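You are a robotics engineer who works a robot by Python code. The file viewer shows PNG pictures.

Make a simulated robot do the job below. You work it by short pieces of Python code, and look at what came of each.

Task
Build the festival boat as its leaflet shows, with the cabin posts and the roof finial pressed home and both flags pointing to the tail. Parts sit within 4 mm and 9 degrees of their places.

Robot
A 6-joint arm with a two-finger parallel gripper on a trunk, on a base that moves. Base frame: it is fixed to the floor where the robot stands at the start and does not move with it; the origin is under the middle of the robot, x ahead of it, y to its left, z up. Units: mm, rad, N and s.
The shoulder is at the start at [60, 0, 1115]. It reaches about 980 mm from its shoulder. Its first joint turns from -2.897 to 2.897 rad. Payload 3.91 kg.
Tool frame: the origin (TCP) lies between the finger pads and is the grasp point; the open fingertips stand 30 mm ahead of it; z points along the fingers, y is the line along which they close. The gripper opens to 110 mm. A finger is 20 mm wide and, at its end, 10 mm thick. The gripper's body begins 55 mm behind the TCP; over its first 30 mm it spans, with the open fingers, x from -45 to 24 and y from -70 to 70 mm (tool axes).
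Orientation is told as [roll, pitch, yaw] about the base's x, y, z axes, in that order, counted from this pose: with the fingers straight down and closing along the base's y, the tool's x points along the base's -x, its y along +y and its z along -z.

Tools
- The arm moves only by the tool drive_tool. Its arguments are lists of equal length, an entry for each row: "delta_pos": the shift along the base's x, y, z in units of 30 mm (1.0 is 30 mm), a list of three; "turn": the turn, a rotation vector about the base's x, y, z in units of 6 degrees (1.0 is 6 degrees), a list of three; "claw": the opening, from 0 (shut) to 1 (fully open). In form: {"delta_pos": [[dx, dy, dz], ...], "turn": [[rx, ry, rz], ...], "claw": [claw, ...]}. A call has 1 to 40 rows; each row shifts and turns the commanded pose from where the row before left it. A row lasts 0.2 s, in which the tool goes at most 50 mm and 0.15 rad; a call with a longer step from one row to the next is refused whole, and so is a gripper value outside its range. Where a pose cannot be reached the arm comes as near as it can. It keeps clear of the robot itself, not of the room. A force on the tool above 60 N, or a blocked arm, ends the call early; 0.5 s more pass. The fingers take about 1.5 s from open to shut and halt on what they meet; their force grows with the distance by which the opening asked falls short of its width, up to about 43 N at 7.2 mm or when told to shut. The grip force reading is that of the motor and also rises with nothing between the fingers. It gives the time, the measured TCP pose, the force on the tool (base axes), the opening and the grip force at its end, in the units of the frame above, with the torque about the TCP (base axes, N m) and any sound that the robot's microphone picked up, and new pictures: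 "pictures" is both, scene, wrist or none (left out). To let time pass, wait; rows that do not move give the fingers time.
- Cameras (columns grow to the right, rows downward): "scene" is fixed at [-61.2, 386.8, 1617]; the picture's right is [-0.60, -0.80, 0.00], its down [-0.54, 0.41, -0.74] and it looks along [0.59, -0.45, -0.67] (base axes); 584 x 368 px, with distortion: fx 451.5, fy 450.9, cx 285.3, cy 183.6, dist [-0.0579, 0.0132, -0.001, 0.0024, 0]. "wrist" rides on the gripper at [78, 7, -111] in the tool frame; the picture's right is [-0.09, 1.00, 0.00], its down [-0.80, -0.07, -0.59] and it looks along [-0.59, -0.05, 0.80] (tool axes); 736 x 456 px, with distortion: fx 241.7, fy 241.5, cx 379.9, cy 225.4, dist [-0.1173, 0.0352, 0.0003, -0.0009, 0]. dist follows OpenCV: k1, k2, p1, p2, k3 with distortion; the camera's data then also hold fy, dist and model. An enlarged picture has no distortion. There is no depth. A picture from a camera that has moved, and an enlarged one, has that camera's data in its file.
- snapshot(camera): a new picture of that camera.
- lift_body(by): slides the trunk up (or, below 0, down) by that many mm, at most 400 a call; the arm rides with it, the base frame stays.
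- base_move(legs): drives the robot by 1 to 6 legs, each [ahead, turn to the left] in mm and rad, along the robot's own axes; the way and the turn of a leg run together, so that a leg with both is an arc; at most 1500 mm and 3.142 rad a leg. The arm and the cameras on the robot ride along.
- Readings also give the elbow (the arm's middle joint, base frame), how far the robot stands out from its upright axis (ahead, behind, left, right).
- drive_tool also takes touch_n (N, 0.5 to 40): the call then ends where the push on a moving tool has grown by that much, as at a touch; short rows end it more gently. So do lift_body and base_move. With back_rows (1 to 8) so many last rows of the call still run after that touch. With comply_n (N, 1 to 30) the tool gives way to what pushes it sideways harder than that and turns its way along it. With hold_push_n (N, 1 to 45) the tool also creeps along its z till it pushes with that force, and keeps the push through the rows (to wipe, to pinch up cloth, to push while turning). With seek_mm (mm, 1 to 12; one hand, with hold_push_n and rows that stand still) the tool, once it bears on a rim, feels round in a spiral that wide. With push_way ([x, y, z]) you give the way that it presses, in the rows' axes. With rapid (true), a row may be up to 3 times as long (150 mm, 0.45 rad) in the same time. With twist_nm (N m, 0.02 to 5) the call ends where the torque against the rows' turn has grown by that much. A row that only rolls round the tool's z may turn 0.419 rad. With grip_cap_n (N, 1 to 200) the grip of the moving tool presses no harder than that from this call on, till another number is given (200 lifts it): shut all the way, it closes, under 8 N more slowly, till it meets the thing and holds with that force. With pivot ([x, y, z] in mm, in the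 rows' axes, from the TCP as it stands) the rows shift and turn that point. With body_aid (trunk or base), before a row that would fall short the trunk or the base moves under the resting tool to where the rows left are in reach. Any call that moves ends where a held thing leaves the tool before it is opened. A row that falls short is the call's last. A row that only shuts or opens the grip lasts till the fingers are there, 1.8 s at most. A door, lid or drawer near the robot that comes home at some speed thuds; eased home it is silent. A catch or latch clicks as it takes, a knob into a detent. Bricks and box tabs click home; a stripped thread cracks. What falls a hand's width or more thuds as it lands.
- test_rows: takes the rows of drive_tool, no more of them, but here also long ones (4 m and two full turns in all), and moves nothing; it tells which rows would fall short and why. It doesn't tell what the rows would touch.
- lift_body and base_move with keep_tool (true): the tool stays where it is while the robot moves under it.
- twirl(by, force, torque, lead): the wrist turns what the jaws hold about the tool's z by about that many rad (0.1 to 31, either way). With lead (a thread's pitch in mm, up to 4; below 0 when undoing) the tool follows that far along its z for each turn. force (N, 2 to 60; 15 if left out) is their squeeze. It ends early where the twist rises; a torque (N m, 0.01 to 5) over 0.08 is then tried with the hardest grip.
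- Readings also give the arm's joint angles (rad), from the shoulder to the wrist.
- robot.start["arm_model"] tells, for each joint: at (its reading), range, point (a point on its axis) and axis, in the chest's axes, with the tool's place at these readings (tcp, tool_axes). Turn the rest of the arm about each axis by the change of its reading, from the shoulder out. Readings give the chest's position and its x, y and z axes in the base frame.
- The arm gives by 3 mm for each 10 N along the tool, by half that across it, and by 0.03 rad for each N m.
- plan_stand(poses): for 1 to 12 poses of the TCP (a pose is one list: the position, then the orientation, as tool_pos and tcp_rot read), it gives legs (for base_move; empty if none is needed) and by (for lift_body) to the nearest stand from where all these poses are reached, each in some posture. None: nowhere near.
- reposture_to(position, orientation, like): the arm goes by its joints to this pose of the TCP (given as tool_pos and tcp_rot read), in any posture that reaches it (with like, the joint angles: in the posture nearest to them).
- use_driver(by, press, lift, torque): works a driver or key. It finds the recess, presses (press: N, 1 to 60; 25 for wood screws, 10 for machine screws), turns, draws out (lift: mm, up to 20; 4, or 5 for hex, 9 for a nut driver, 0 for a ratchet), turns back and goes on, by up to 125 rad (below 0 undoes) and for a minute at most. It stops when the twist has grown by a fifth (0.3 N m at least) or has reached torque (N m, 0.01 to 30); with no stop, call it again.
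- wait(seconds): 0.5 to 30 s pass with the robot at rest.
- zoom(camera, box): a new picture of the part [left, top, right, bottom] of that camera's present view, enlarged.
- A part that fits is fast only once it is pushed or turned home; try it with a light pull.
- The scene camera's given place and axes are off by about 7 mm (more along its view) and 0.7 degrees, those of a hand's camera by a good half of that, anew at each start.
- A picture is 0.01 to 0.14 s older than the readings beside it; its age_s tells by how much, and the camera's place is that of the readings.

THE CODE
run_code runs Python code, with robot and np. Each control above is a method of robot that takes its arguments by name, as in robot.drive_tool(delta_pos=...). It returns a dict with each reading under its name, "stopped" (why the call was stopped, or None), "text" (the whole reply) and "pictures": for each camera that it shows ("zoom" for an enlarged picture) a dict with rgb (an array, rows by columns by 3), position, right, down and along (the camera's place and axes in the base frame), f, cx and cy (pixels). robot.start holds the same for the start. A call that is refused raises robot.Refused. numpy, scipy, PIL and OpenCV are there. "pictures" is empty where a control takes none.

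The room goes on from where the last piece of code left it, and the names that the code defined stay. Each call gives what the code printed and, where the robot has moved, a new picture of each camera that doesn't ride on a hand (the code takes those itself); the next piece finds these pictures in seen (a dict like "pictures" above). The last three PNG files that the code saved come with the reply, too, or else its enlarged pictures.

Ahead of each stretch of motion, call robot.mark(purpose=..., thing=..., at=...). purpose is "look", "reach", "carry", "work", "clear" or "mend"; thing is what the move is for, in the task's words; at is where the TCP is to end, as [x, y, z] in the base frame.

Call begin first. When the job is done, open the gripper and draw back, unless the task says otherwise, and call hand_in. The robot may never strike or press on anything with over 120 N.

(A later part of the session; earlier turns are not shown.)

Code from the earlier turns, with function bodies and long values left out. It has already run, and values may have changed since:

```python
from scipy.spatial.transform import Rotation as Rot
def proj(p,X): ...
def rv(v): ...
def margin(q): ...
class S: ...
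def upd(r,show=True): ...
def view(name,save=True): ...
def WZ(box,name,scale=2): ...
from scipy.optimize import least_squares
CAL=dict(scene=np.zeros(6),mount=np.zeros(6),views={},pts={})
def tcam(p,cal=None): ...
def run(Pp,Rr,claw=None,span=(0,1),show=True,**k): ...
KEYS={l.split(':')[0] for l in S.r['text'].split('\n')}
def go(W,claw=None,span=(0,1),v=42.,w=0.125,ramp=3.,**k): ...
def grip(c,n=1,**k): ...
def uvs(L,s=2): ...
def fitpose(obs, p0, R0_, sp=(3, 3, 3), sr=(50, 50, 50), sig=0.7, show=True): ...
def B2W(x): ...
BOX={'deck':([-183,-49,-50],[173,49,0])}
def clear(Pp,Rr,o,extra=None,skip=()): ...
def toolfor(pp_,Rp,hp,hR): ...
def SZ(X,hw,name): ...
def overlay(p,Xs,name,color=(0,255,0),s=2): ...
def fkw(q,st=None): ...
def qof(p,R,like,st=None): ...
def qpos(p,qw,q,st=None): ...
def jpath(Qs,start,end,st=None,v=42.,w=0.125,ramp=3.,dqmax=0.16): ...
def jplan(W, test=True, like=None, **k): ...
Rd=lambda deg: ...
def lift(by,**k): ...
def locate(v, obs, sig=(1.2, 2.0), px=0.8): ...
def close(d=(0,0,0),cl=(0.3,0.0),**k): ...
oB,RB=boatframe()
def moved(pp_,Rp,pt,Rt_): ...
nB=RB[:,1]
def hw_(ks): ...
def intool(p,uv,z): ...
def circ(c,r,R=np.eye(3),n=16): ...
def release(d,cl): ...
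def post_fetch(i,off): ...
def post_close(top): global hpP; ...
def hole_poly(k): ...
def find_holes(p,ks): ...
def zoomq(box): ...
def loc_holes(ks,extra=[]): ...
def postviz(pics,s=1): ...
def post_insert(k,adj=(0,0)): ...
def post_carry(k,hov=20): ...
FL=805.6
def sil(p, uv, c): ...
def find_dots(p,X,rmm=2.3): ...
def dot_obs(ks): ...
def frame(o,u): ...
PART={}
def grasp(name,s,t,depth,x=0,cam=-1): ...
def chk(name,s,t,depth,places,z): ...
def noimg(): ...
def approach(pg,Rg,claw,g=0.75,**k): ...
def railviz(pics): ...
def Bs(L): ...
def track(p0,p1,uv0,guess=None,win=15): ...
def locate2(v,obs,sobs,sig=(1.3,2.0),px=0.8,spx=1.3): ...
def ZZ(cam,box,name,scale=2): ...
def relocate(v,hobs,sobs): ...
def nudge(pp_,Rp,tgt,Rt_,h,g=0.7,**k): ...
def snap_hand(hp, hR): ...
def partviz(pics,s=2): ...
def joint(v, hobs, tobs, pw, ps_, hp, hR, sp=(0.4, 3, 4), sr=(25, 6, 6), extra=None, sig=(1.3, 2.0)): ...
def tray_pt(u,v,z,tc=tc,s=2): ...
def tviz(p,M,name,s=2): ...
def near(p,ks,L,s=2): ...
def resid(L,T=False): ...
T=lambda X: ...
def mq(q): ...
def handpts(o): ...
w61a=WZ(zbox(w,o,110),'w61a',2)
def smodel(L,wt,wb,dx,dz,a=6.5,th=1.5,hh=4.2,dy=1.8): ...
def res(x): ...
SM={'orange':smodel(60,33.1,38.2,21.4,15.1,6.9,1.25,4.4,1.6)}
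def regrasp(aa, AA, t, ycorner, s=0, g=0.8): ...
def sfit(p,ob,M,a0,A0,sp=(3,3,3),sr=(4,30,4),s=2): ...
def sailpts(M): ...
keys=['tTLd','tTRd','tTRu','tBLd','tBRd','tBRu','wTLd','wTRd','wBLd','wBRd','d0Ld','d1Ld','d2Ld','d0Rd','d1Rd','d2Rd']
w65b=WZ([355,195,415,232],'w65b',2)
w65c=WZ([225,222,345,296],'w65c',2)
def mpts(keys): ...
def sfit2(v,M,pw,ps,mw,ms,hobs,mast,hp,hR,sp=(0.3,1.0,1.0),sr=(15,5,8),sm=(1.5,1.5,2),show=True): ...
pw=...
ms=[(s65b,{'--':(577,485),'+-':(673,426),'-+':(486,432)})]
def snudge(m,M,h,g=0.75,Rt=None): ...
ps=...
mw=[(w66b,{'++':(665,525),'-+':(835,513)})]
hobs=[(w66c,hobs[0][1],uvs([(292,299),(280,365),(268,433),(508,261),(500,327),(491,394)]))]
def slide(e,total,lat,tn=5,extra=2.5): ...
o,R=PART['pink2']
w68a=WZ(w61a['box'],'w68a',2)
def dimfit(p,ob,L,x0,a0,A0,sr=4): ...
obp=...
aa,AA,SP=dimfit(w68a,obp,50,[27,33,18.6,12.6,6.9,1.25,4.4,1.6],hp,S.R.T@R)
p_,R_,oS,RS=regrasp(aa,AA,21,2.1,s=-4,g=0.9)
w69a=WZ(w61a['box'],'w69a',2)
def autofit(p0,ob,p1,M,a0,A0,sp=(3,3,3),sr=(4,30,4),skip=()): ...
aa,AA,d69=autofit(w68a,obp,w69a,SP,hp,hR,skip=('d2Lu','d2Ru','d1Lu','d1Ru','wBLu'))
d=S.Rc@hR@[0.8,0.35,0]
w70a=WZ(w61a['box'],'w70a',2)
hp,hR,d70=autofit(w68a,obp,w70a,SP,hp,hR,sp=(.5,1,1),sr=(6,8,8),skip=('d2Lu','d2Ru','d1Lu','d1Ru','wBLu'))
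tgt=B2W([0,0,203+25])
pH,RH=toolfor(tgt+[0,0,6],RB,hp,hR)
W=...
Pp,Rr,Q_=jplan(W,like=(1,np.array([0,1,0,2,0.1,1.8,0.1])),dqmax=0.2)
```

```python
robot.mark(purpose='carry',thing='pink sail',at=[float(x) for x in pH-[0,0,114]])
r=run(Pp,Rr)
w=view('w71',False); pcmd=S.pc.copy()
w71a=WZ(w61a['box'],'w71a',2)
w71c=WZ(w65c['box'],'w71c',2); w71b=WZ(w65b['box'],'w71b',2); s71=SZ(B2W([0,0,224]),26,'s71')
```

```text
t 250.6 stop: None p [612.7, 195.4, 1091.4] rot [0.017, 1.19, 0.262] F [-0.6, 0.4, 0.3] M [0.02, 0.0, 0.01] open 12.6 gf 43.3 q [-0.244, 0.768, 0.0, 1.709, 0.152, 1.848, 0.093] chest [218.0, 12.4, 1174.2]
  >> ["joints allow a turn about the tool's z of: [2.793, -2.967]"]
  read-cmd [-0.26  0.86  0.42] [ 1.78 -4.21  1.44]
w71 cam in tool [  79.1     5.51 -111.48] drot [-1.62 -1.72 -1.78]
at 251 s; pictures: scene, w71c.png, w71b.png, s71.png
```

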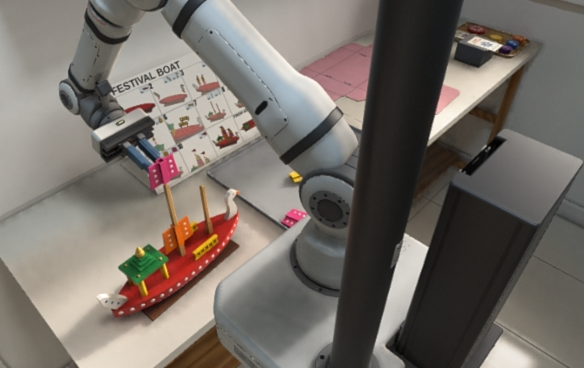

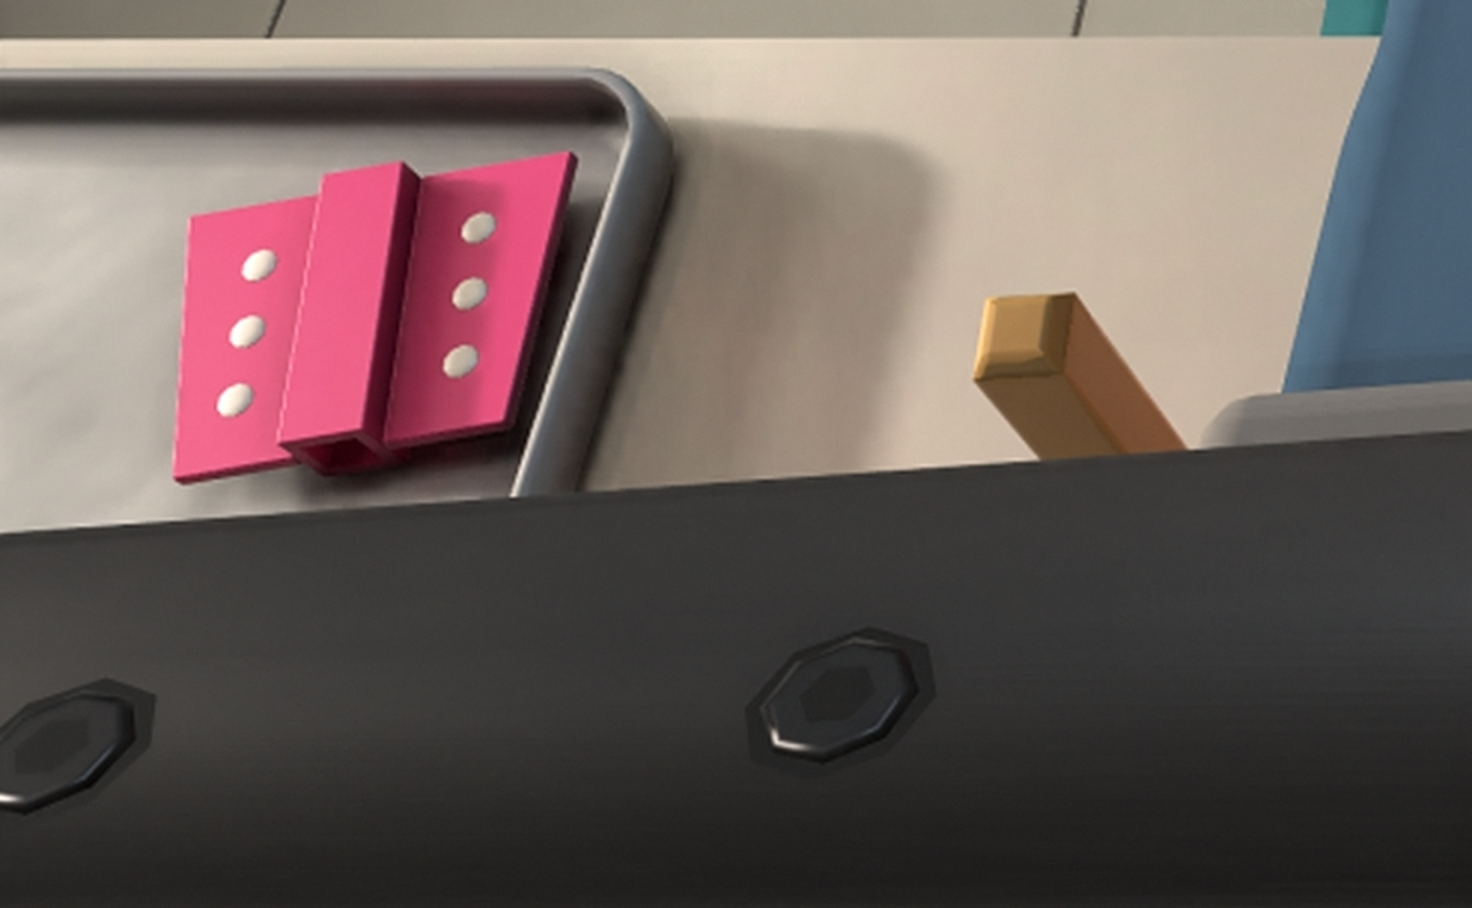

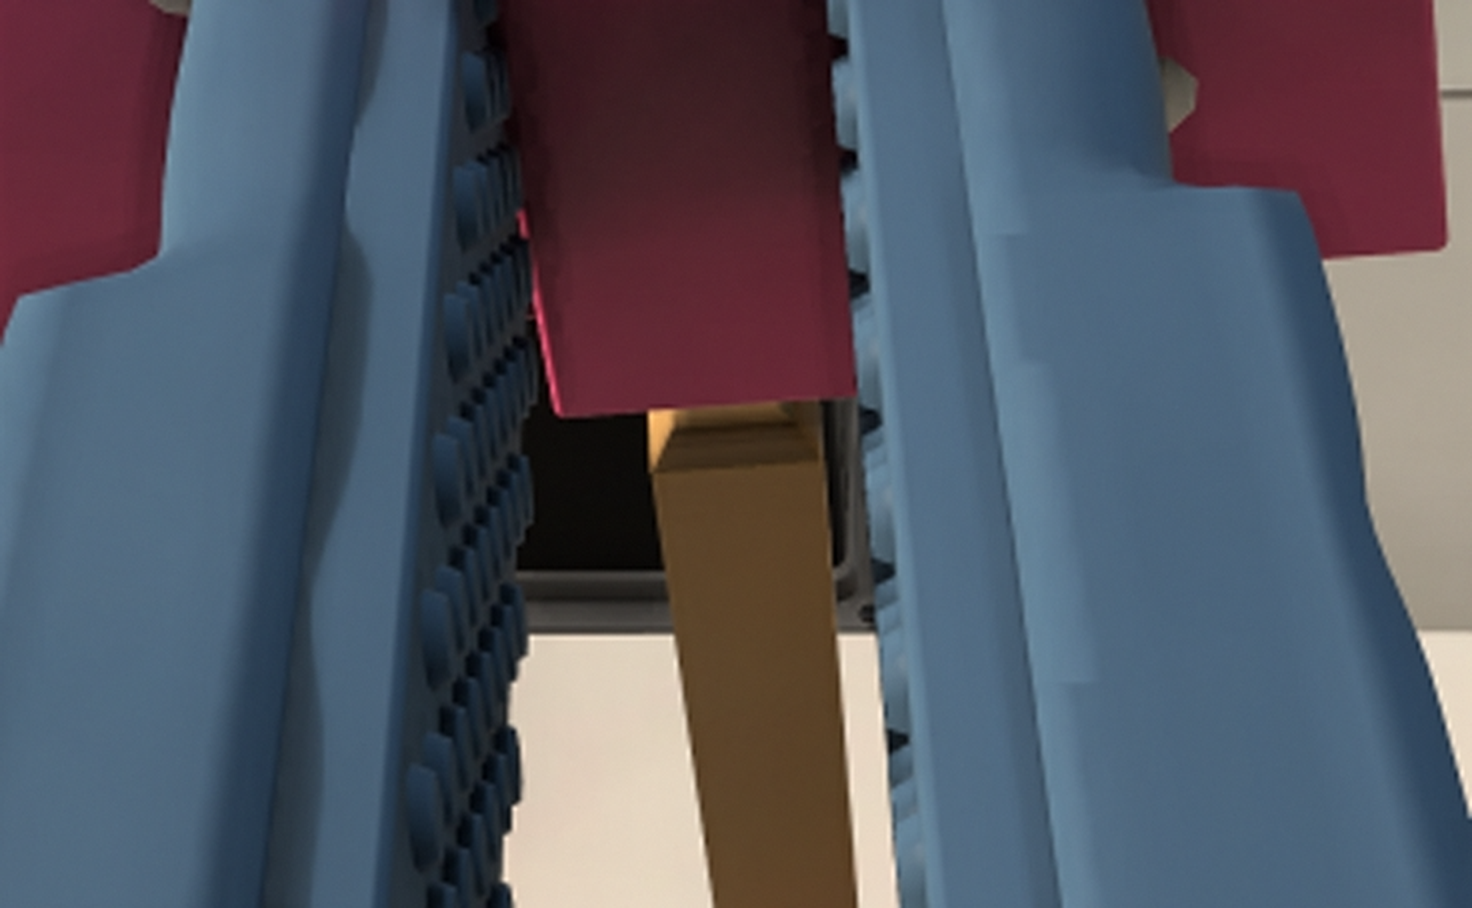

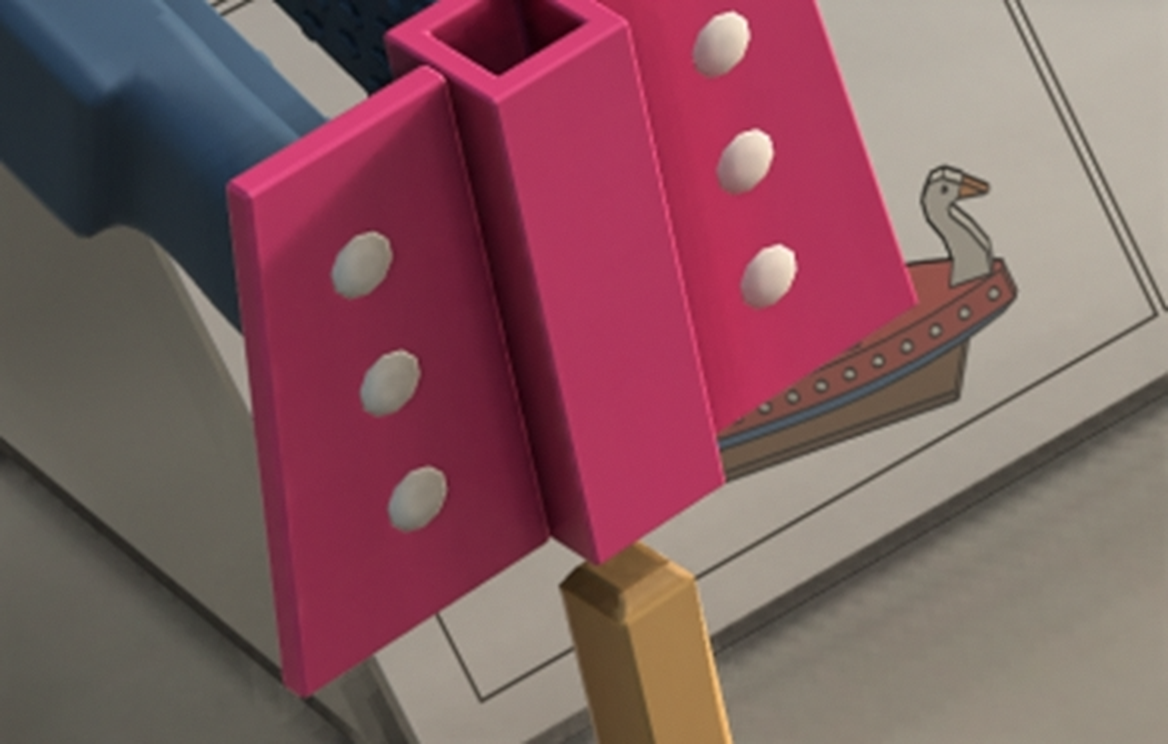

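```python
hp1,hR1,d71=autofit(w70a,d70,w71a,SP,hp,hR,sp=(.3,.5,.5),sr=(8,5,5))
pw=[(w71a,d71),(w71b,dict(tBLu=(560,418),wBRu=(1448,248)))]
ps=[(s71,dict(tTLd=(628,24),tTRd=(498,102),tTRu=(386,38),tBLd=(725,482),tBRd=(599,566),jBRd=(549,538),wTRd=(248,196),wBLd=(917,302),wBRd=(305,698),d0Ld=(721,44),d1Ld=(746,161),d2Ld=(769,275),d0Rd=(362,265),d1Rd=(390,383),d2Rd=(417,498)))]
mw=[(w71b,{'++':(653,474),'-+':(823,462)})]; ms=[(s71,{'--':(626,624),'+-':(695,579),'-+':(560,586)})]
KD=np.array([CAL['pts']['k%d'%i] for i in range(1,7)])
hobs=[(w71c,KD,uvs([(259,265),(247,331),(234,399),(478,227),(469,293),(460,361)]))]
hp,hR,m=sfit2('w71',SP,pw,ps,mw,ms,hobs,'L',hp1,hR1,sm=(1,1,.4)); print(S.pc-pcmd); noimg()
```

```text
Traceback (most recent call last):
  File "code146", line 2, in <module>
    hp1,hR1,d71=autofit(w70a,d70,w71a,SP,hp,hR,sp=(.3,.5,.5),sr=(8,5,5))
                ~~~~~~~^^^^^^^^^^^^^^^^^^^^^^^^^^^^^^^^^^^^^^^^^^^^^^^^^
  File "code143", line 10, in autofit
    a,A=fitpose([(tcam(p1),[M[k] for k in d],uvs(list(d.values())))],a0,A0,sp=sp,sr=sr,sig=0.8,show=False)
        ~~~~~~~^^^^^^^^^^^^^^^^^^^^^^^^^^^^^^^^^^^^^^^^^^^^^^^^^^^^^^^^^^^^^^^^^^^^^^^^^^^^^^^^^^^^^^^^^^^
  File "code28", line 8, in fitpose
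    s=least_squares(res,np.zeros(6)); cov=np.linalg.inv(s.jac.T@s.jac)
  File "code28", line 7, in res
    p,R=un(x); return np.concatenate([((proj(c,np.array(M)@R.T+p)-uv)/sig).ravel() for c,M,uv in obs]+[x[:3]/sp,x[3:]/sr])
                                               ~~~~~~~~~~~^~~~
ValueError: matmul: Input operand 1 has a mismatch in its core dimension 0, with gufunc signature (n?,k),(k,m?)->(n?,m?) (size 3 is different from 0)
at 251 s; pictures: none, as the robot has not moved
```

```python
hp1,hR1=hp.copy(),hR.copy()
pw=[(w70a,d70),(w71b,dict(tBLu=(560,418),wBRu=(1448,248)))]
ps=[(s71,dict(tTLd=(628,24),tTRd=(498,102),tTRu=(386,38),tBLd=(725,482),tBRd=(599,566),jBRd=(549,538),wTRd=(248,196),wBLd=(917,302),wBRd=(305,698),d0Ld=(721,44),d1Ld=(746,161),d2Ld=(769,275),d0Rd=(362,265),d1Rd=(390,383),d2Rd=(417,498)))]
mw=[(w71b,{'++':(653,474),'-+':(823,462)})]; ms=[(s71,{'--':(626,624),'+-':(695,579),'-+':(560,586)})]
KD=np.array([CAL['pts']['k%d'%i] for i in range(1,7)])
hobs=[(w71c,KD,uvs([(259,265),(247,331),(234,399),(478,227),(469,293),(460,361)]))]
hp,hR,m=sfit2('w71',SP,pw,ps,mw,ms,hobs,'L',hp1,hR1,sm=(1,1,.4)); print(S.pc-pcmd); tviz(w71a,[SP[k] for k in obp],'w71a')
```

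```text
view [-0.54  1.23  0.16 -2.34 -1.04 -2.01] hand [-0.11  0.33  0.03 12.76  3.72  1.42] mast [ -0.1    0.69 200.4 ]
   [0.4, 0.3, -0.5, -1.0, 0.3, 0.1, -0.3, -0.6, 0.9, 0.4, 1.2, 0.3, 0.9, -2.7, 0.0, -2.3, 2.4, 2.9, 0.7, 0.1, 0.4, 1.4, 1.0, -1.7, -1.8, -0.2, 1.5, 3.5, -0.5, 2.0]
   [-1.3, 1.5, -0.6, -0.9]
   [3.5, -3.9, -1.9, 0.8, -1.1, -5.0, 1.8, 1.5, -1.3, 1.5, 4.1, 0.2, -0.3, 0.6, 2.5, -0.6, -3.0, 2.5, 2.3, -2.1, 0.6, -1.6, 0.4, -0.6, -0.5, 0.2, -0.9, 0.5, -0.8, 1.4]
   [-0.2, -0.0, -1.7, -0.6]
   [-3.8, 1.9, -0.6, -1.0, 0.3, 0.9]
   [-0.2, -0.4, -0.1, -0.4, 0.8, 0.1, 0.0, -0.4, 0.1, -0.5, 0.4, -0.7]
mouth rel. mast top [0.55 0.49 9.74] tilt deg [ 0.79  0.28 -0.12] true-read [ 0.94 -1.52  0.72]
[ 0.68 -0.67  1.14]
[[658, 382], [816, 368], [659, 279], [808, 265], [719, 718], [839, 708], [436, 358], [438, 340], [1041, 303], [1038, 286], [496, 695], [1063, 651], [685, 294], [783, 284], [788, 352], [685, 361], [555, 452], [579, 541], [599, 619], [944, 419], [941, 511], [940, 592]]
at 251 s; pictures: w71a.png
```

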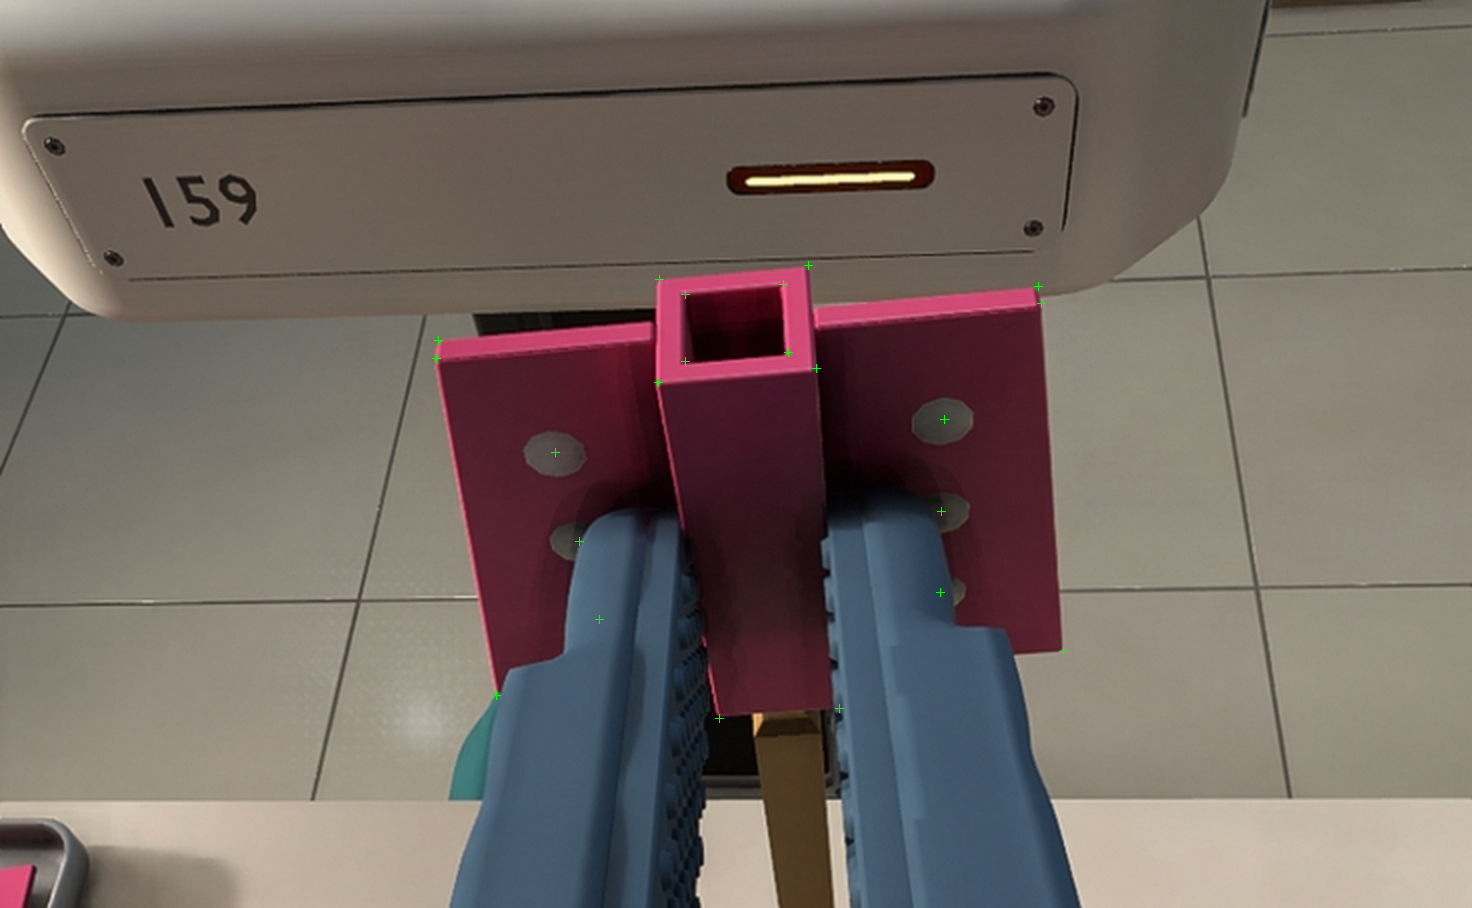

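```python
def thread(m,M,seat,lat=(0,0),g=0.8,gr=0.5,tn=5,extra=3):
    zb=min(v_[2] for v_ in M.values()); pS,RS=S.pc+S.Rc@hp,S.Rc@hR; mouth=pS+RS@[0,0,zb]; top=B2W(m)
    w_=Rot.from_matrix(RB@RS.T).as_rotvec()*gr; e=top-mouth; h=-e[2]; e[2]=0; e*=g
    piv=rv(w_)@(S.pc-mouth)-(S.pc-mouth)
    total=h+m[2]-seat; d0=max(h-4.5,0.5)
    dz=[d0*0.55,d0*0.45,1.5,1.5,2,3.5]; rest=total-sum(dz)-6; n=max(int(np.ceil(rest/22)),1); dz+=[rest/n]*n+[3,2,1.5,1]+[1]*int(extra-1)
    D=[np.array([0,0,-d]) for d in dz]; D[0]=D[0]+e+piv; Tn=np.zeros((len(D),3)); Tn[0]=w_/np.radians(6)
    for i in range(6,6+n): D[i]=D[i]+RB@np.r_[lat,0]/n
    p0=S.pc.copy(); pr=S.p.copy(); Rr0=S.R.copy()
    r=robot.drive_tool(delta_pos=[(d/30).tolist() for d in D],turn=Tn.tolist(),claw=[0.]*len(D),touch_n=tn); upd(r)
    print([l for l in r['text'].split('\n') if l.split(':')[0] not in KEYS],'went',(S.p-pr)@RB,'of',total,'rows',len(D))
    S.pc=S.p+(p0-pr); S.Rc=S.R@Rr0.T@S.Rc; return r
r=thread(m,SP,95,lat=(0,-0.2))
s72=SZ(B2W([0,0,100]),45,'s72'); overlay(s72,[Bs([SP[k]+[0,0,120] for k in keys])],'s72')
```

```text
t 257.3 stop: stopped in row 17: the force on the tool changed by as much as was asked; the commanded pose now lies on the row's line, as far along as the tool got p [612.7, 195.5, 976.2] rot [0.003, 1.2, 0.246] F [-0.9, -0.2, 1.9] M [-0.04, 0.07, 0.0] open 12.6 gf 43.1 q [-0.246, 0.998, 0.0, 1.655, 0.147, 1.682, 0.073] chest [218.0, 12.4, 1174.2]
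["joints allow a turn about the tool's z of: [2.793, -2.967]", "stopped in row 17: the force on the tool changed by as much as was asked; the commanded pose now lies on the row's line, as far along as the tool got"] went [  -0.1     0.02 -115.2 ] of 115.14120312454801 rows 17
at 257 s; pictures: scene, s72.png
```

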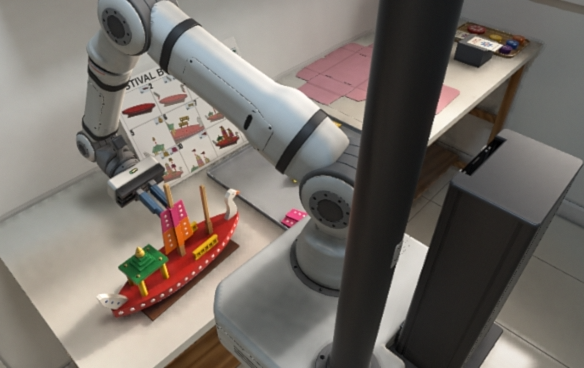

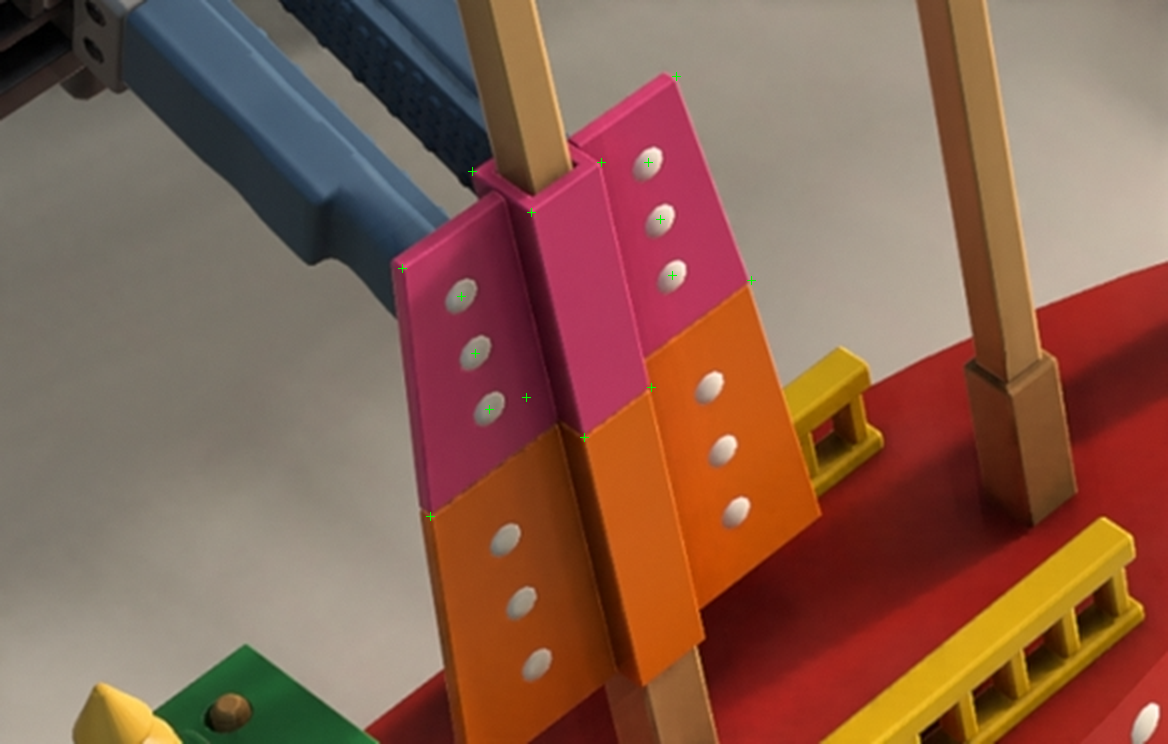

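```python
BOX['pinkL']=([-34,-2,95],[34,2,145]); BOX['pinkLT']=([-7,-7,95],[7,7,145])
pg,Rg=grasp('yel1',-4,21,FL+9)
p0=S.pc.copy(); bk=p0+36*nB+[0,0,10]
W=[(bk,S.Rc),(np.array([695,20,985.]),0.25),(np.array([695,-160,950.]),0.7),(pg+[0,0,48],0.97),(pg+[0,0,13],Rg)]
Pp,Rr,Q_=jplan(W,like=(1,np.array([0,1,0,2,-1.3,.4,2.7])),dqmax=0.2)
clear(Pp,Rr,20)
print(np.round(Pp[::2]));print(Q_[::3])
```

```text
rows 25 min margin 0.24 min|q6| 0.38 end q [ 0.51  0.86  0.    2.1  -1.26  0.38  2.63]
every row is in reach
close: {('finger', 'mastL'): (3.4, 0), ('finger', 'orange'): (14.3, 0), ('finger', 'orangeT'): (12.3, 0), ('finger', 'pinkL'): (1.2, 0), ('finger', 'pinkLT'): (2.4, 0), ('finger', 'table'): (21.6, 25)}
[[ 614.  194.  977.]
 [ 639.  202.  984.]
 [ 665.  159.  987.]
 [ 680.  108.  987.]
 [ 690.   56.  987.]
 [ 696.    6.  984.]
 [ 698.  -39.  979.]
 [ 699.  -80.  974.]
 [ 699. -118.  967.]
 [ 696. -152.  955.]
 [ 687. -182.  933.]
 [ 671. -199.  905.]
 [ 669. -201.  866.]]
[[-0.24  1.    0.    1.65  0.15  1.69  0.07]
 [-0.2   1.02  0.    1.53  0.11  1.77  0.13]
 [-0.07  0.94  0.    1.6  -0.03  1.62  0.4 ]
 [ 0.04  0.87  0.    1.68 -0.19  1.46  0.68]
 [ 0.13  0.82  0.    1.77 -0.36  1.29  1.  ]
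 [ 0.21  0.77  0.    1.87 -0.56  1.08  1.36]
 [ 0.3   0.74  0.    1.98 -0.8   0.85  1.79]
 [ 0.43  0.75  0.    2.09 -1.07  0.57  2.28]
 [ 0.51  0.84  0.    2.11 -1.26  0.39  2.62]]
at 257 s; pictures: scene
```

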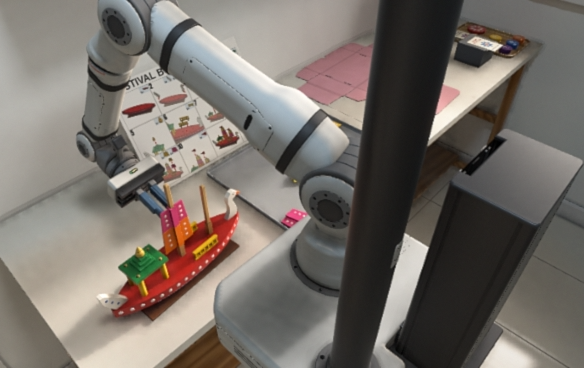

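```python
robot.mark(purpose='clear',thing='pink sail',at=[float(x) for x in S.p])
grip(0.18)
robot.mark(purpose='reach',thing='yellow sail',at=[float(x) for x in pg])
r=run(Pp,Rr)
w=view('w73',False); o,R=PART['yel1']
w73a=WZ(w61a['box'],'w73a',2)
SY=smodel(40,20,27,15,10,6.9,1.2,4.5,1.4)
hp,hR=S.Rc.T@(o-S.pc),S.Rc.T@R; tviz(w73a,[SY[k] for k in obp],'w73a')
```

```text
t 257.9 stop: None p [612.0, 193.8, 975.0] rot [0.003, 1.198, 0.25] F [0.1, 0.4, -0.5] M [-0.03, -0.01, 0.01] open 19.7 gf 0.0 q [-0.244, 0.997, 0.0, 1.656, 0.145, 1.682, 0.072] chest [218.1, 12.4, 1174.2]
  >> ['mean force: [-0.26, -0.1, 0.37]', "joints allow a turn about the tool's z of: [2.793, -2.967]"]
t 263.4 stop: None p [666.3, -203.0, 856.9] rot [-0.005, -0.371, -1.757] F [-0.6, 0.4, 0.0] M [-0.01, 0.03, 0.01] open 19.7 gf 0.0 q [0.513, 0.864, 0.0, 2.103, -1.281, 0.38, 2.649] chest [218.0, 12.2, 1174.2]
  >> ["joints allow a turn about the tool's z of: [0.349, -5.585]"]
  read-cmd [-2.7  -1.95 -2.29] [-3.54  5.41 -1.37]
w73 cam in tool [  79.14    7.62 -111.84] drot [-0.69 -1.25 -2.08]
[[664, 331], [809, 318], [663, 238], [802, 224], [711, 603], [829, 594], [530, 304], [531, 288], [942, 265], [940, 249], [543, 581], [997, 542], [688, 251], [779, 242], [783, 303], [689, 312], [599, 380], [615, 451], [629, 515], [892, 353], [893, 426], [894, 492]]
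at 263 s; pictures: scene, w73a.png
```

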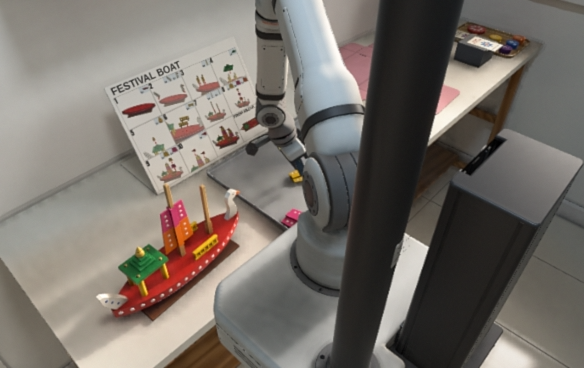

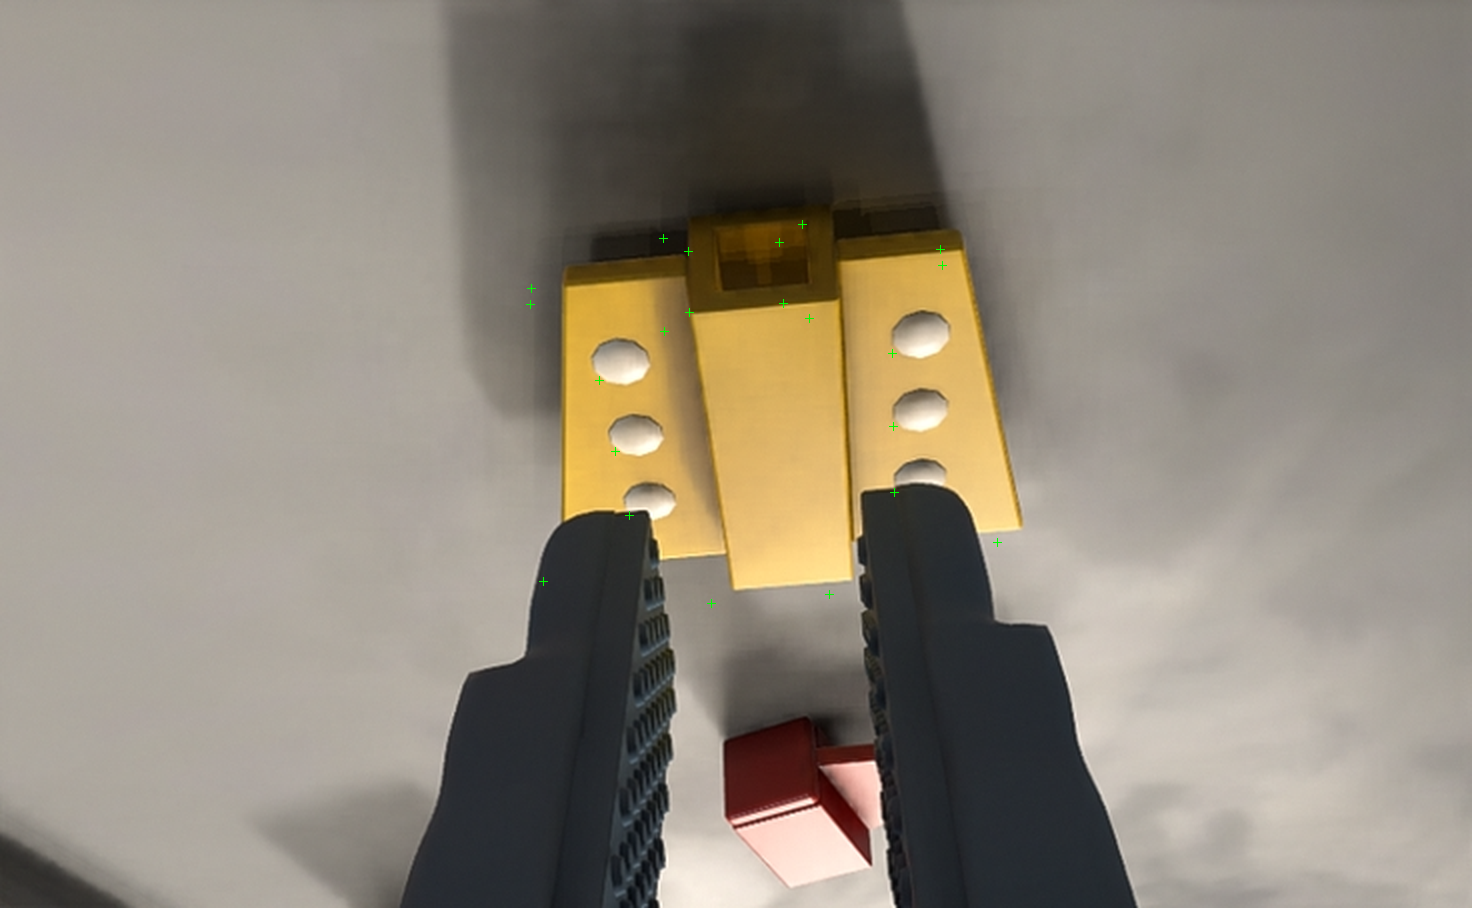

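```python
oby=dict(tTLu=(691,312),tTRu=(839,299),tTLd=(689,218),tTRd=(832,205),tBLu=(733,590),tBRu=(853,580),wTLu=(564,286),wTLd=(565,268),wTRu=(964,248),wTRd=(961,230),wBRu=(1023,526),hTLd=(714,228),hTRd=(808,220),hTRu=(812,282),hTLu=(718,291),d0Lu=(621,361),d1Lu=(636,435),d0Ru=(921,334),d1Ru=(920,410))
aa,AA,SY=dimfit(w73a,oby,40,[19,27,15,10,6.9,1.25,4.4,1.4],hp,S.R.T@R); SM['yel']=SY
print(S.pc+S.Rc@aa,S.p+S.R@aa)
```

```text
[-2.86 -0.09  1.98 -0.68 -2.75  2.98 19.13 27.14 15.14 10.19  6.92  1.24  4.53  1.47] [ 0.1  0.2 -0.1 -0.4  0.6 -0.6 -1.8 -1.  -0.1 -0.5 -0.3 -0.3  0.2 -2.1  0.  -1.1  0.  -1.4  0.3 -0.3  0.1  2.1  0.3  2.8 -1.   2.  -0.1  1.9 -2.   1.8  0.5
 -0.   0.7 -0.1  0.4 -0.1  0.9  0.1 -0.2  1.   0.7]
[ 670.93 -206.27  812.03] [ 667.96 -208.39  809.75]
at 263 s; pictures: none, as the robot has not moved
```

```python
p_,R_,oS,RS=regrasp(aa,AA,21,2.9,s=-3,g=0.9)
r=go([(p_,R_)],v=5,ramp=1.5,touch_n=2.5)
w=view('w74',False); w74a=WZ(w61a['box'],'w74a',2)
hp,hR=S.Rc.T@(oS-S.pc),S.Rc.T@RS
try: aa,AA,d74=autofit(w73a,oby,w74a,SY,hp,hR,skip=('d1Lu','d1Ru','wBLu')); hp,hR=aa,AA
except Exception as e: print('trackfail')
tviz(w74a,[SY[k] for k in oby],'w74a')
```

```text
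move [  3.37   2.4  -12.68] rot [-0.    0.   -1.36]
t 264.8 stop: None p [670.2, -198.6, 844.3] rot [-0.005, -0.37, -1.756] F [0.0, -0.7, -0.1] M [0.01, 0.0, 0.01] open 19.7 gf 0.1 q [0.503, 0.894, 0.0, 2.087, -1.306, 0.379, 2.686] chest [218.0, 12.4, 1174.2]
  >> ["joints allow a turn about the tool's z of: [0.349, -5.585]"]
  read-cmd [-1.84  0.3  -2.21] [-2.56  5.23  0.86]
w74 cam in tool [  77.71    6.6  -112.87] drot [-0.79 -0.85 -2.47]
fit d [ 0.17  1.2   0.04  0.36 -7.83  0.  ] sd [ 0.33  1.35  1.16  4.   15.7   3.97] res px [ 0.7 -0.5 -0.5 -2.8 -0.2  3.3]
['tTLd', 'tTRd', 'hTRd'] corner in part [0.16 1.65 6.01]
[[668, 441], [821, 428], [667, 336], [813, 324], [713, 702], [836, 693], [537, 408], [538, 389], [951, 373], [948, 354], [1012, 639], [693, 352], [789, 343], [793, 412], [694, 420], [597, 481], [613, 551], [907, 456], [906, 528]]
at 265 s; pictures: scene, w74a.png
```

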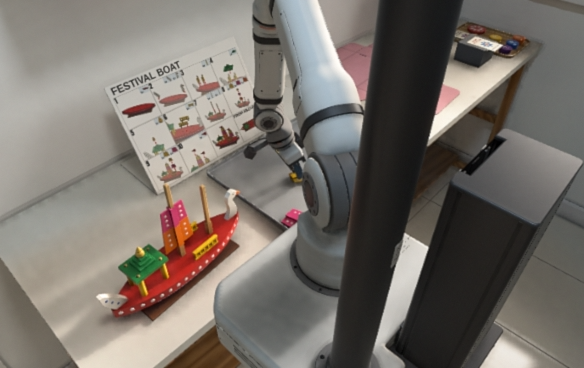

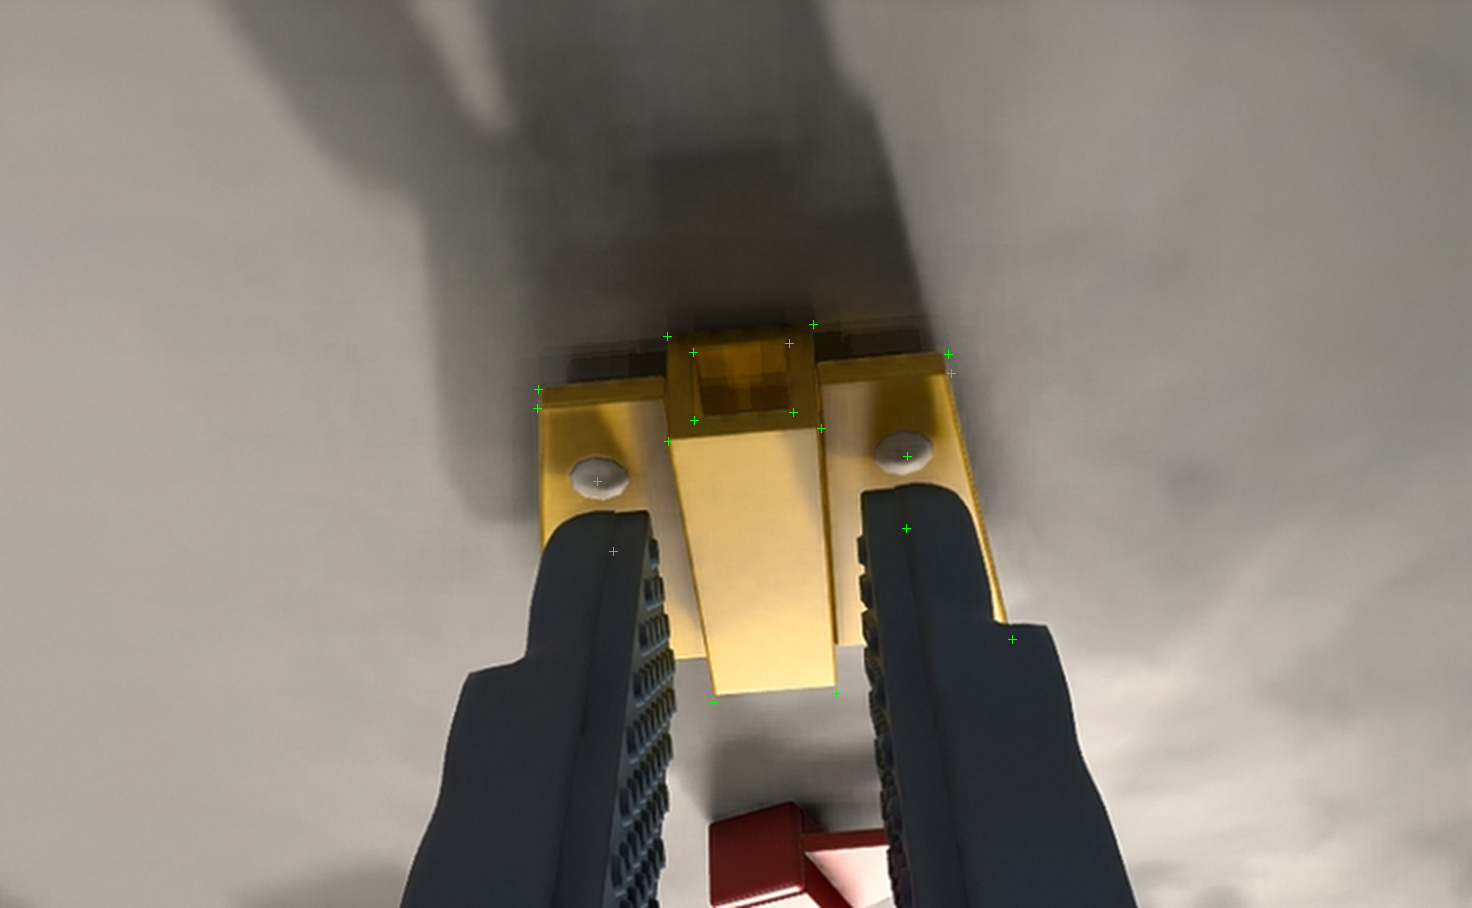

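```python
d74=dict(tTLu=(669,438),tTRu=(819,427),tTLd=(667,336),tTRd=(813,324),tBLu=(714,696),tBRu=(836,686),wTLu=(540,408),wTLd=(540,388),wTRu=(948,371),wTRd=(944,352),hTLd=(694,347),hTRd=(789,339),hTRu=(793,408),hTLu=(699,417),d0Lu=(599,478),d0Ru=(904,452))
aa,AA=sfit(w74a,d74,SY,S.Rc.T@(oS-S.pc),S.Rc.T@RS); c=AA.T@(np.array([10,0,30.])-aa); print(c)
dz=-np.clip(c[1]-2.8,0,1.0); d=S.Rc@AA@[-0.7*c[0],0,0]+[0,0,dz]
r=close(d,(0.17,0.0))
hp,hR=snap_hand(aa-S.Rc.T@d,AA)
w=view('w75',False); w75a=WZ(w61a['box'],'w75a',2); tviz(w75a,[SY[k] for k in d74],'w75a')
```

```text
fit d [ 0.19 -0.64 -1.34 -1.16 -6.17  2.32] sd [0.06 0.28 0.27 3.11 3.02 3.23] res px [ 0.3  0.2  1.2 -1.7  1.5 -0.9 -1.2 -1.6  0.3 -0.3  0.   0.3  0.  -2.3  1.1 -0.7 -0.1 -0.6  1.2  0.  -0.4  3.  -0.9  2.7 -0.3  1.  -4.1  0.4  0.4  0.1  1.
  0.4]
[0.15 3.48 7.4 ]
t 265.5 stop: None p [670.0, -197.8, 844.1] rot [-0.005, -0.37, -1.756] F [-0.8, 0.7, -0.7] M [-0.01, -0.02, -0.01] open 12.3 gf 42.8 q [0.504, 0.895, 0.0, 2.086, -1.312, 0.379, 2.69] chest [218.0, 12.4, 1174.2]
w75 cam in tool [  77.51    7.23 -110.33] drot [-3.   -0.81  0.96]
[[667, 444], [818, 431], [666, 340], [810, 327], [715, 701], [837, 691], [538, 412], [539, 393], [946, 375], [944, 356], [691, 355], [786, 347], [791, 414], [693, 423], [598, 484], [904, 457]]
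at 266 s; pictures: scene, w75a.png
```

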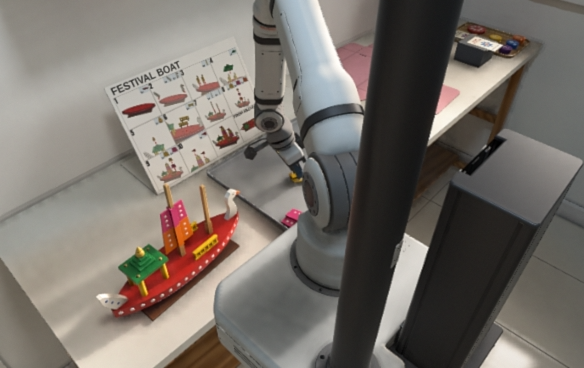

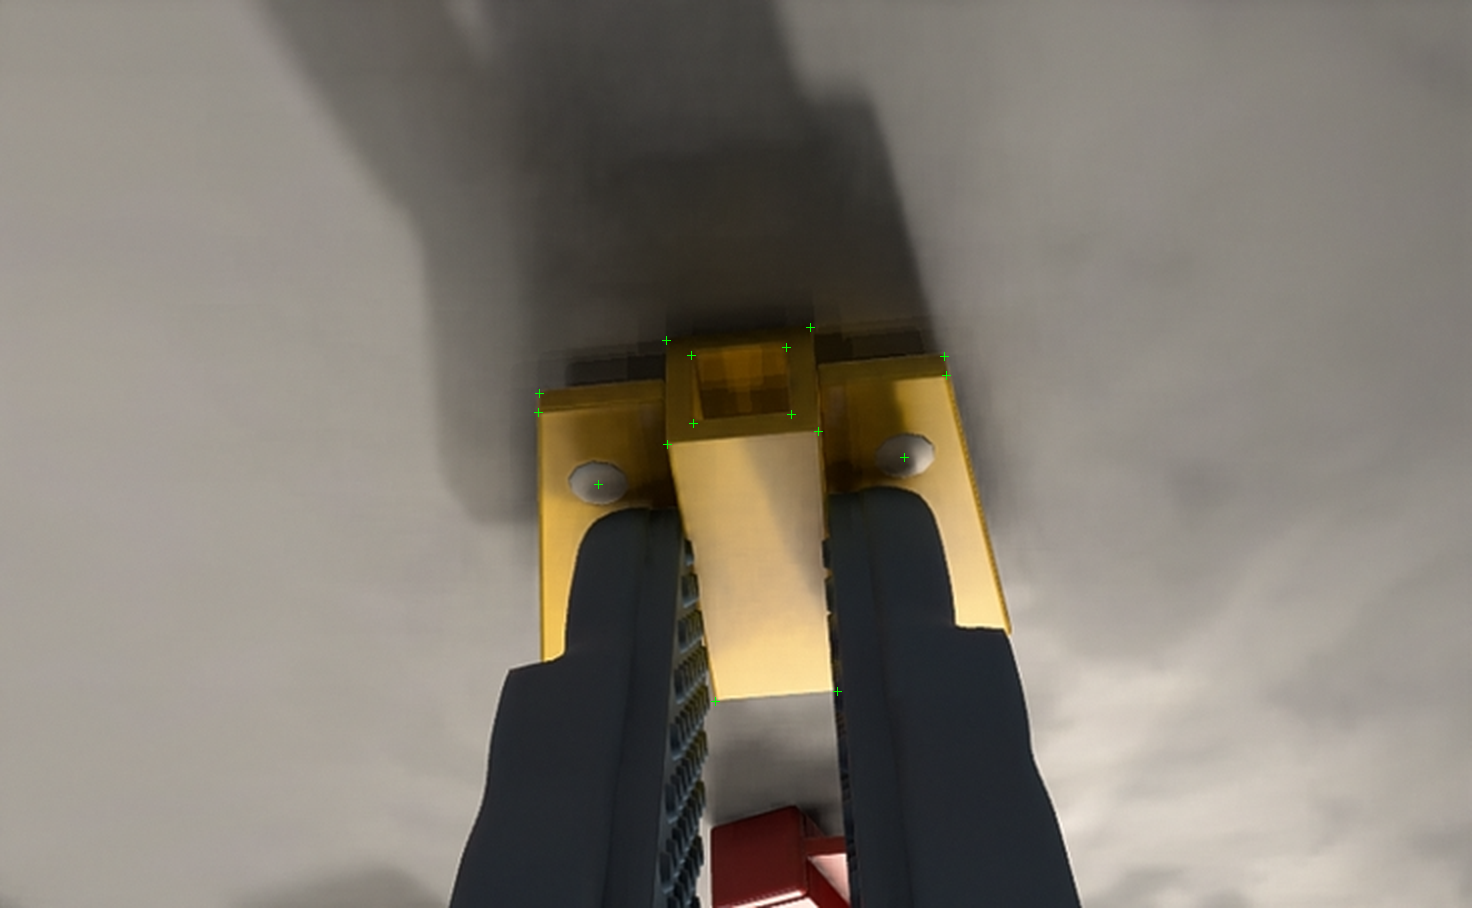

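```python
tgt=B2W([0,0.7,203+20]); pH,RH=toolfor(tgt+[0,0,7.5],RB,hp,hR)
W=[(S.pc+[0,0,40],S.Rc),(np.array([690,-150,980.]),0.22),(np.array([690,-10,1085.]),0.62),(pH+[25,-55,28],0.92),(pH+[0,0,10],RH),(pH,RH)]
Pp,Rr,Q_=jplan(W,like=(1,np.array([0,1,0,2,0.1,1.8,0.1])),dqmax=0.2)
clear(Pp,Rr,13,extra=sailpts(SY)@hR.T+hp)
assert min(margin(q) for q in Q_)>0.08 and len(Pp)<34
robot.mark(purpose='carry',thing='yellow sail',at=[float(x) for x in pH-[0,0,65]])
r=run(Pp,Rr)
w=view('w76',False); pcmd=S.pc.copy()
w76c=WZ(w65c['box'],'w76c',2); w76a=WZ(w61a['box'],'w76a',2); w76b=WZ(w65b['box'],'w76b',2); s76=SZ(B2W([0,0,222]),26,'s76')
```

```text
rows 25 min margin 0.14 min|q6| 0.38 end q [-0.24  0.78  0.    1.7   0.15  1.85  0.1 ]
every row is in reach
close: {('finger', 'table'): (8.2, 0), ('part', 'table'): (-1.7, 0), ('part', 'mastL'): (5.6, 25), ('finger', 'mastL'): (15.1, 25)}
t 271.0 stop: None p [614.1, 194.7, 1086.6] rot [-0.003, 1.192, 0.247] F [0.0, 0.1, 0.1] M [-0.01, -0.02, -0.02] open 12.3 gf 42.8 q [-0.248, 0.777, 0.0, 1.707, 0.148, 1.843, 0.098] chest [218.3, 12.6, 1174.2]
  >> ["joints allow a turn about the tool's z of: [2.793, -2.967]"]
  read-cmd [ 0.4  -0.08 -3.13] [ 0.37 -6.03  7.61]
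w76 cam in tool [  79.46    7.38 -110.55] drot [-2.91 -1.59 -0.41]
at 271 s; pictures: scene, w76a.png, w76b.png, s76.png
```

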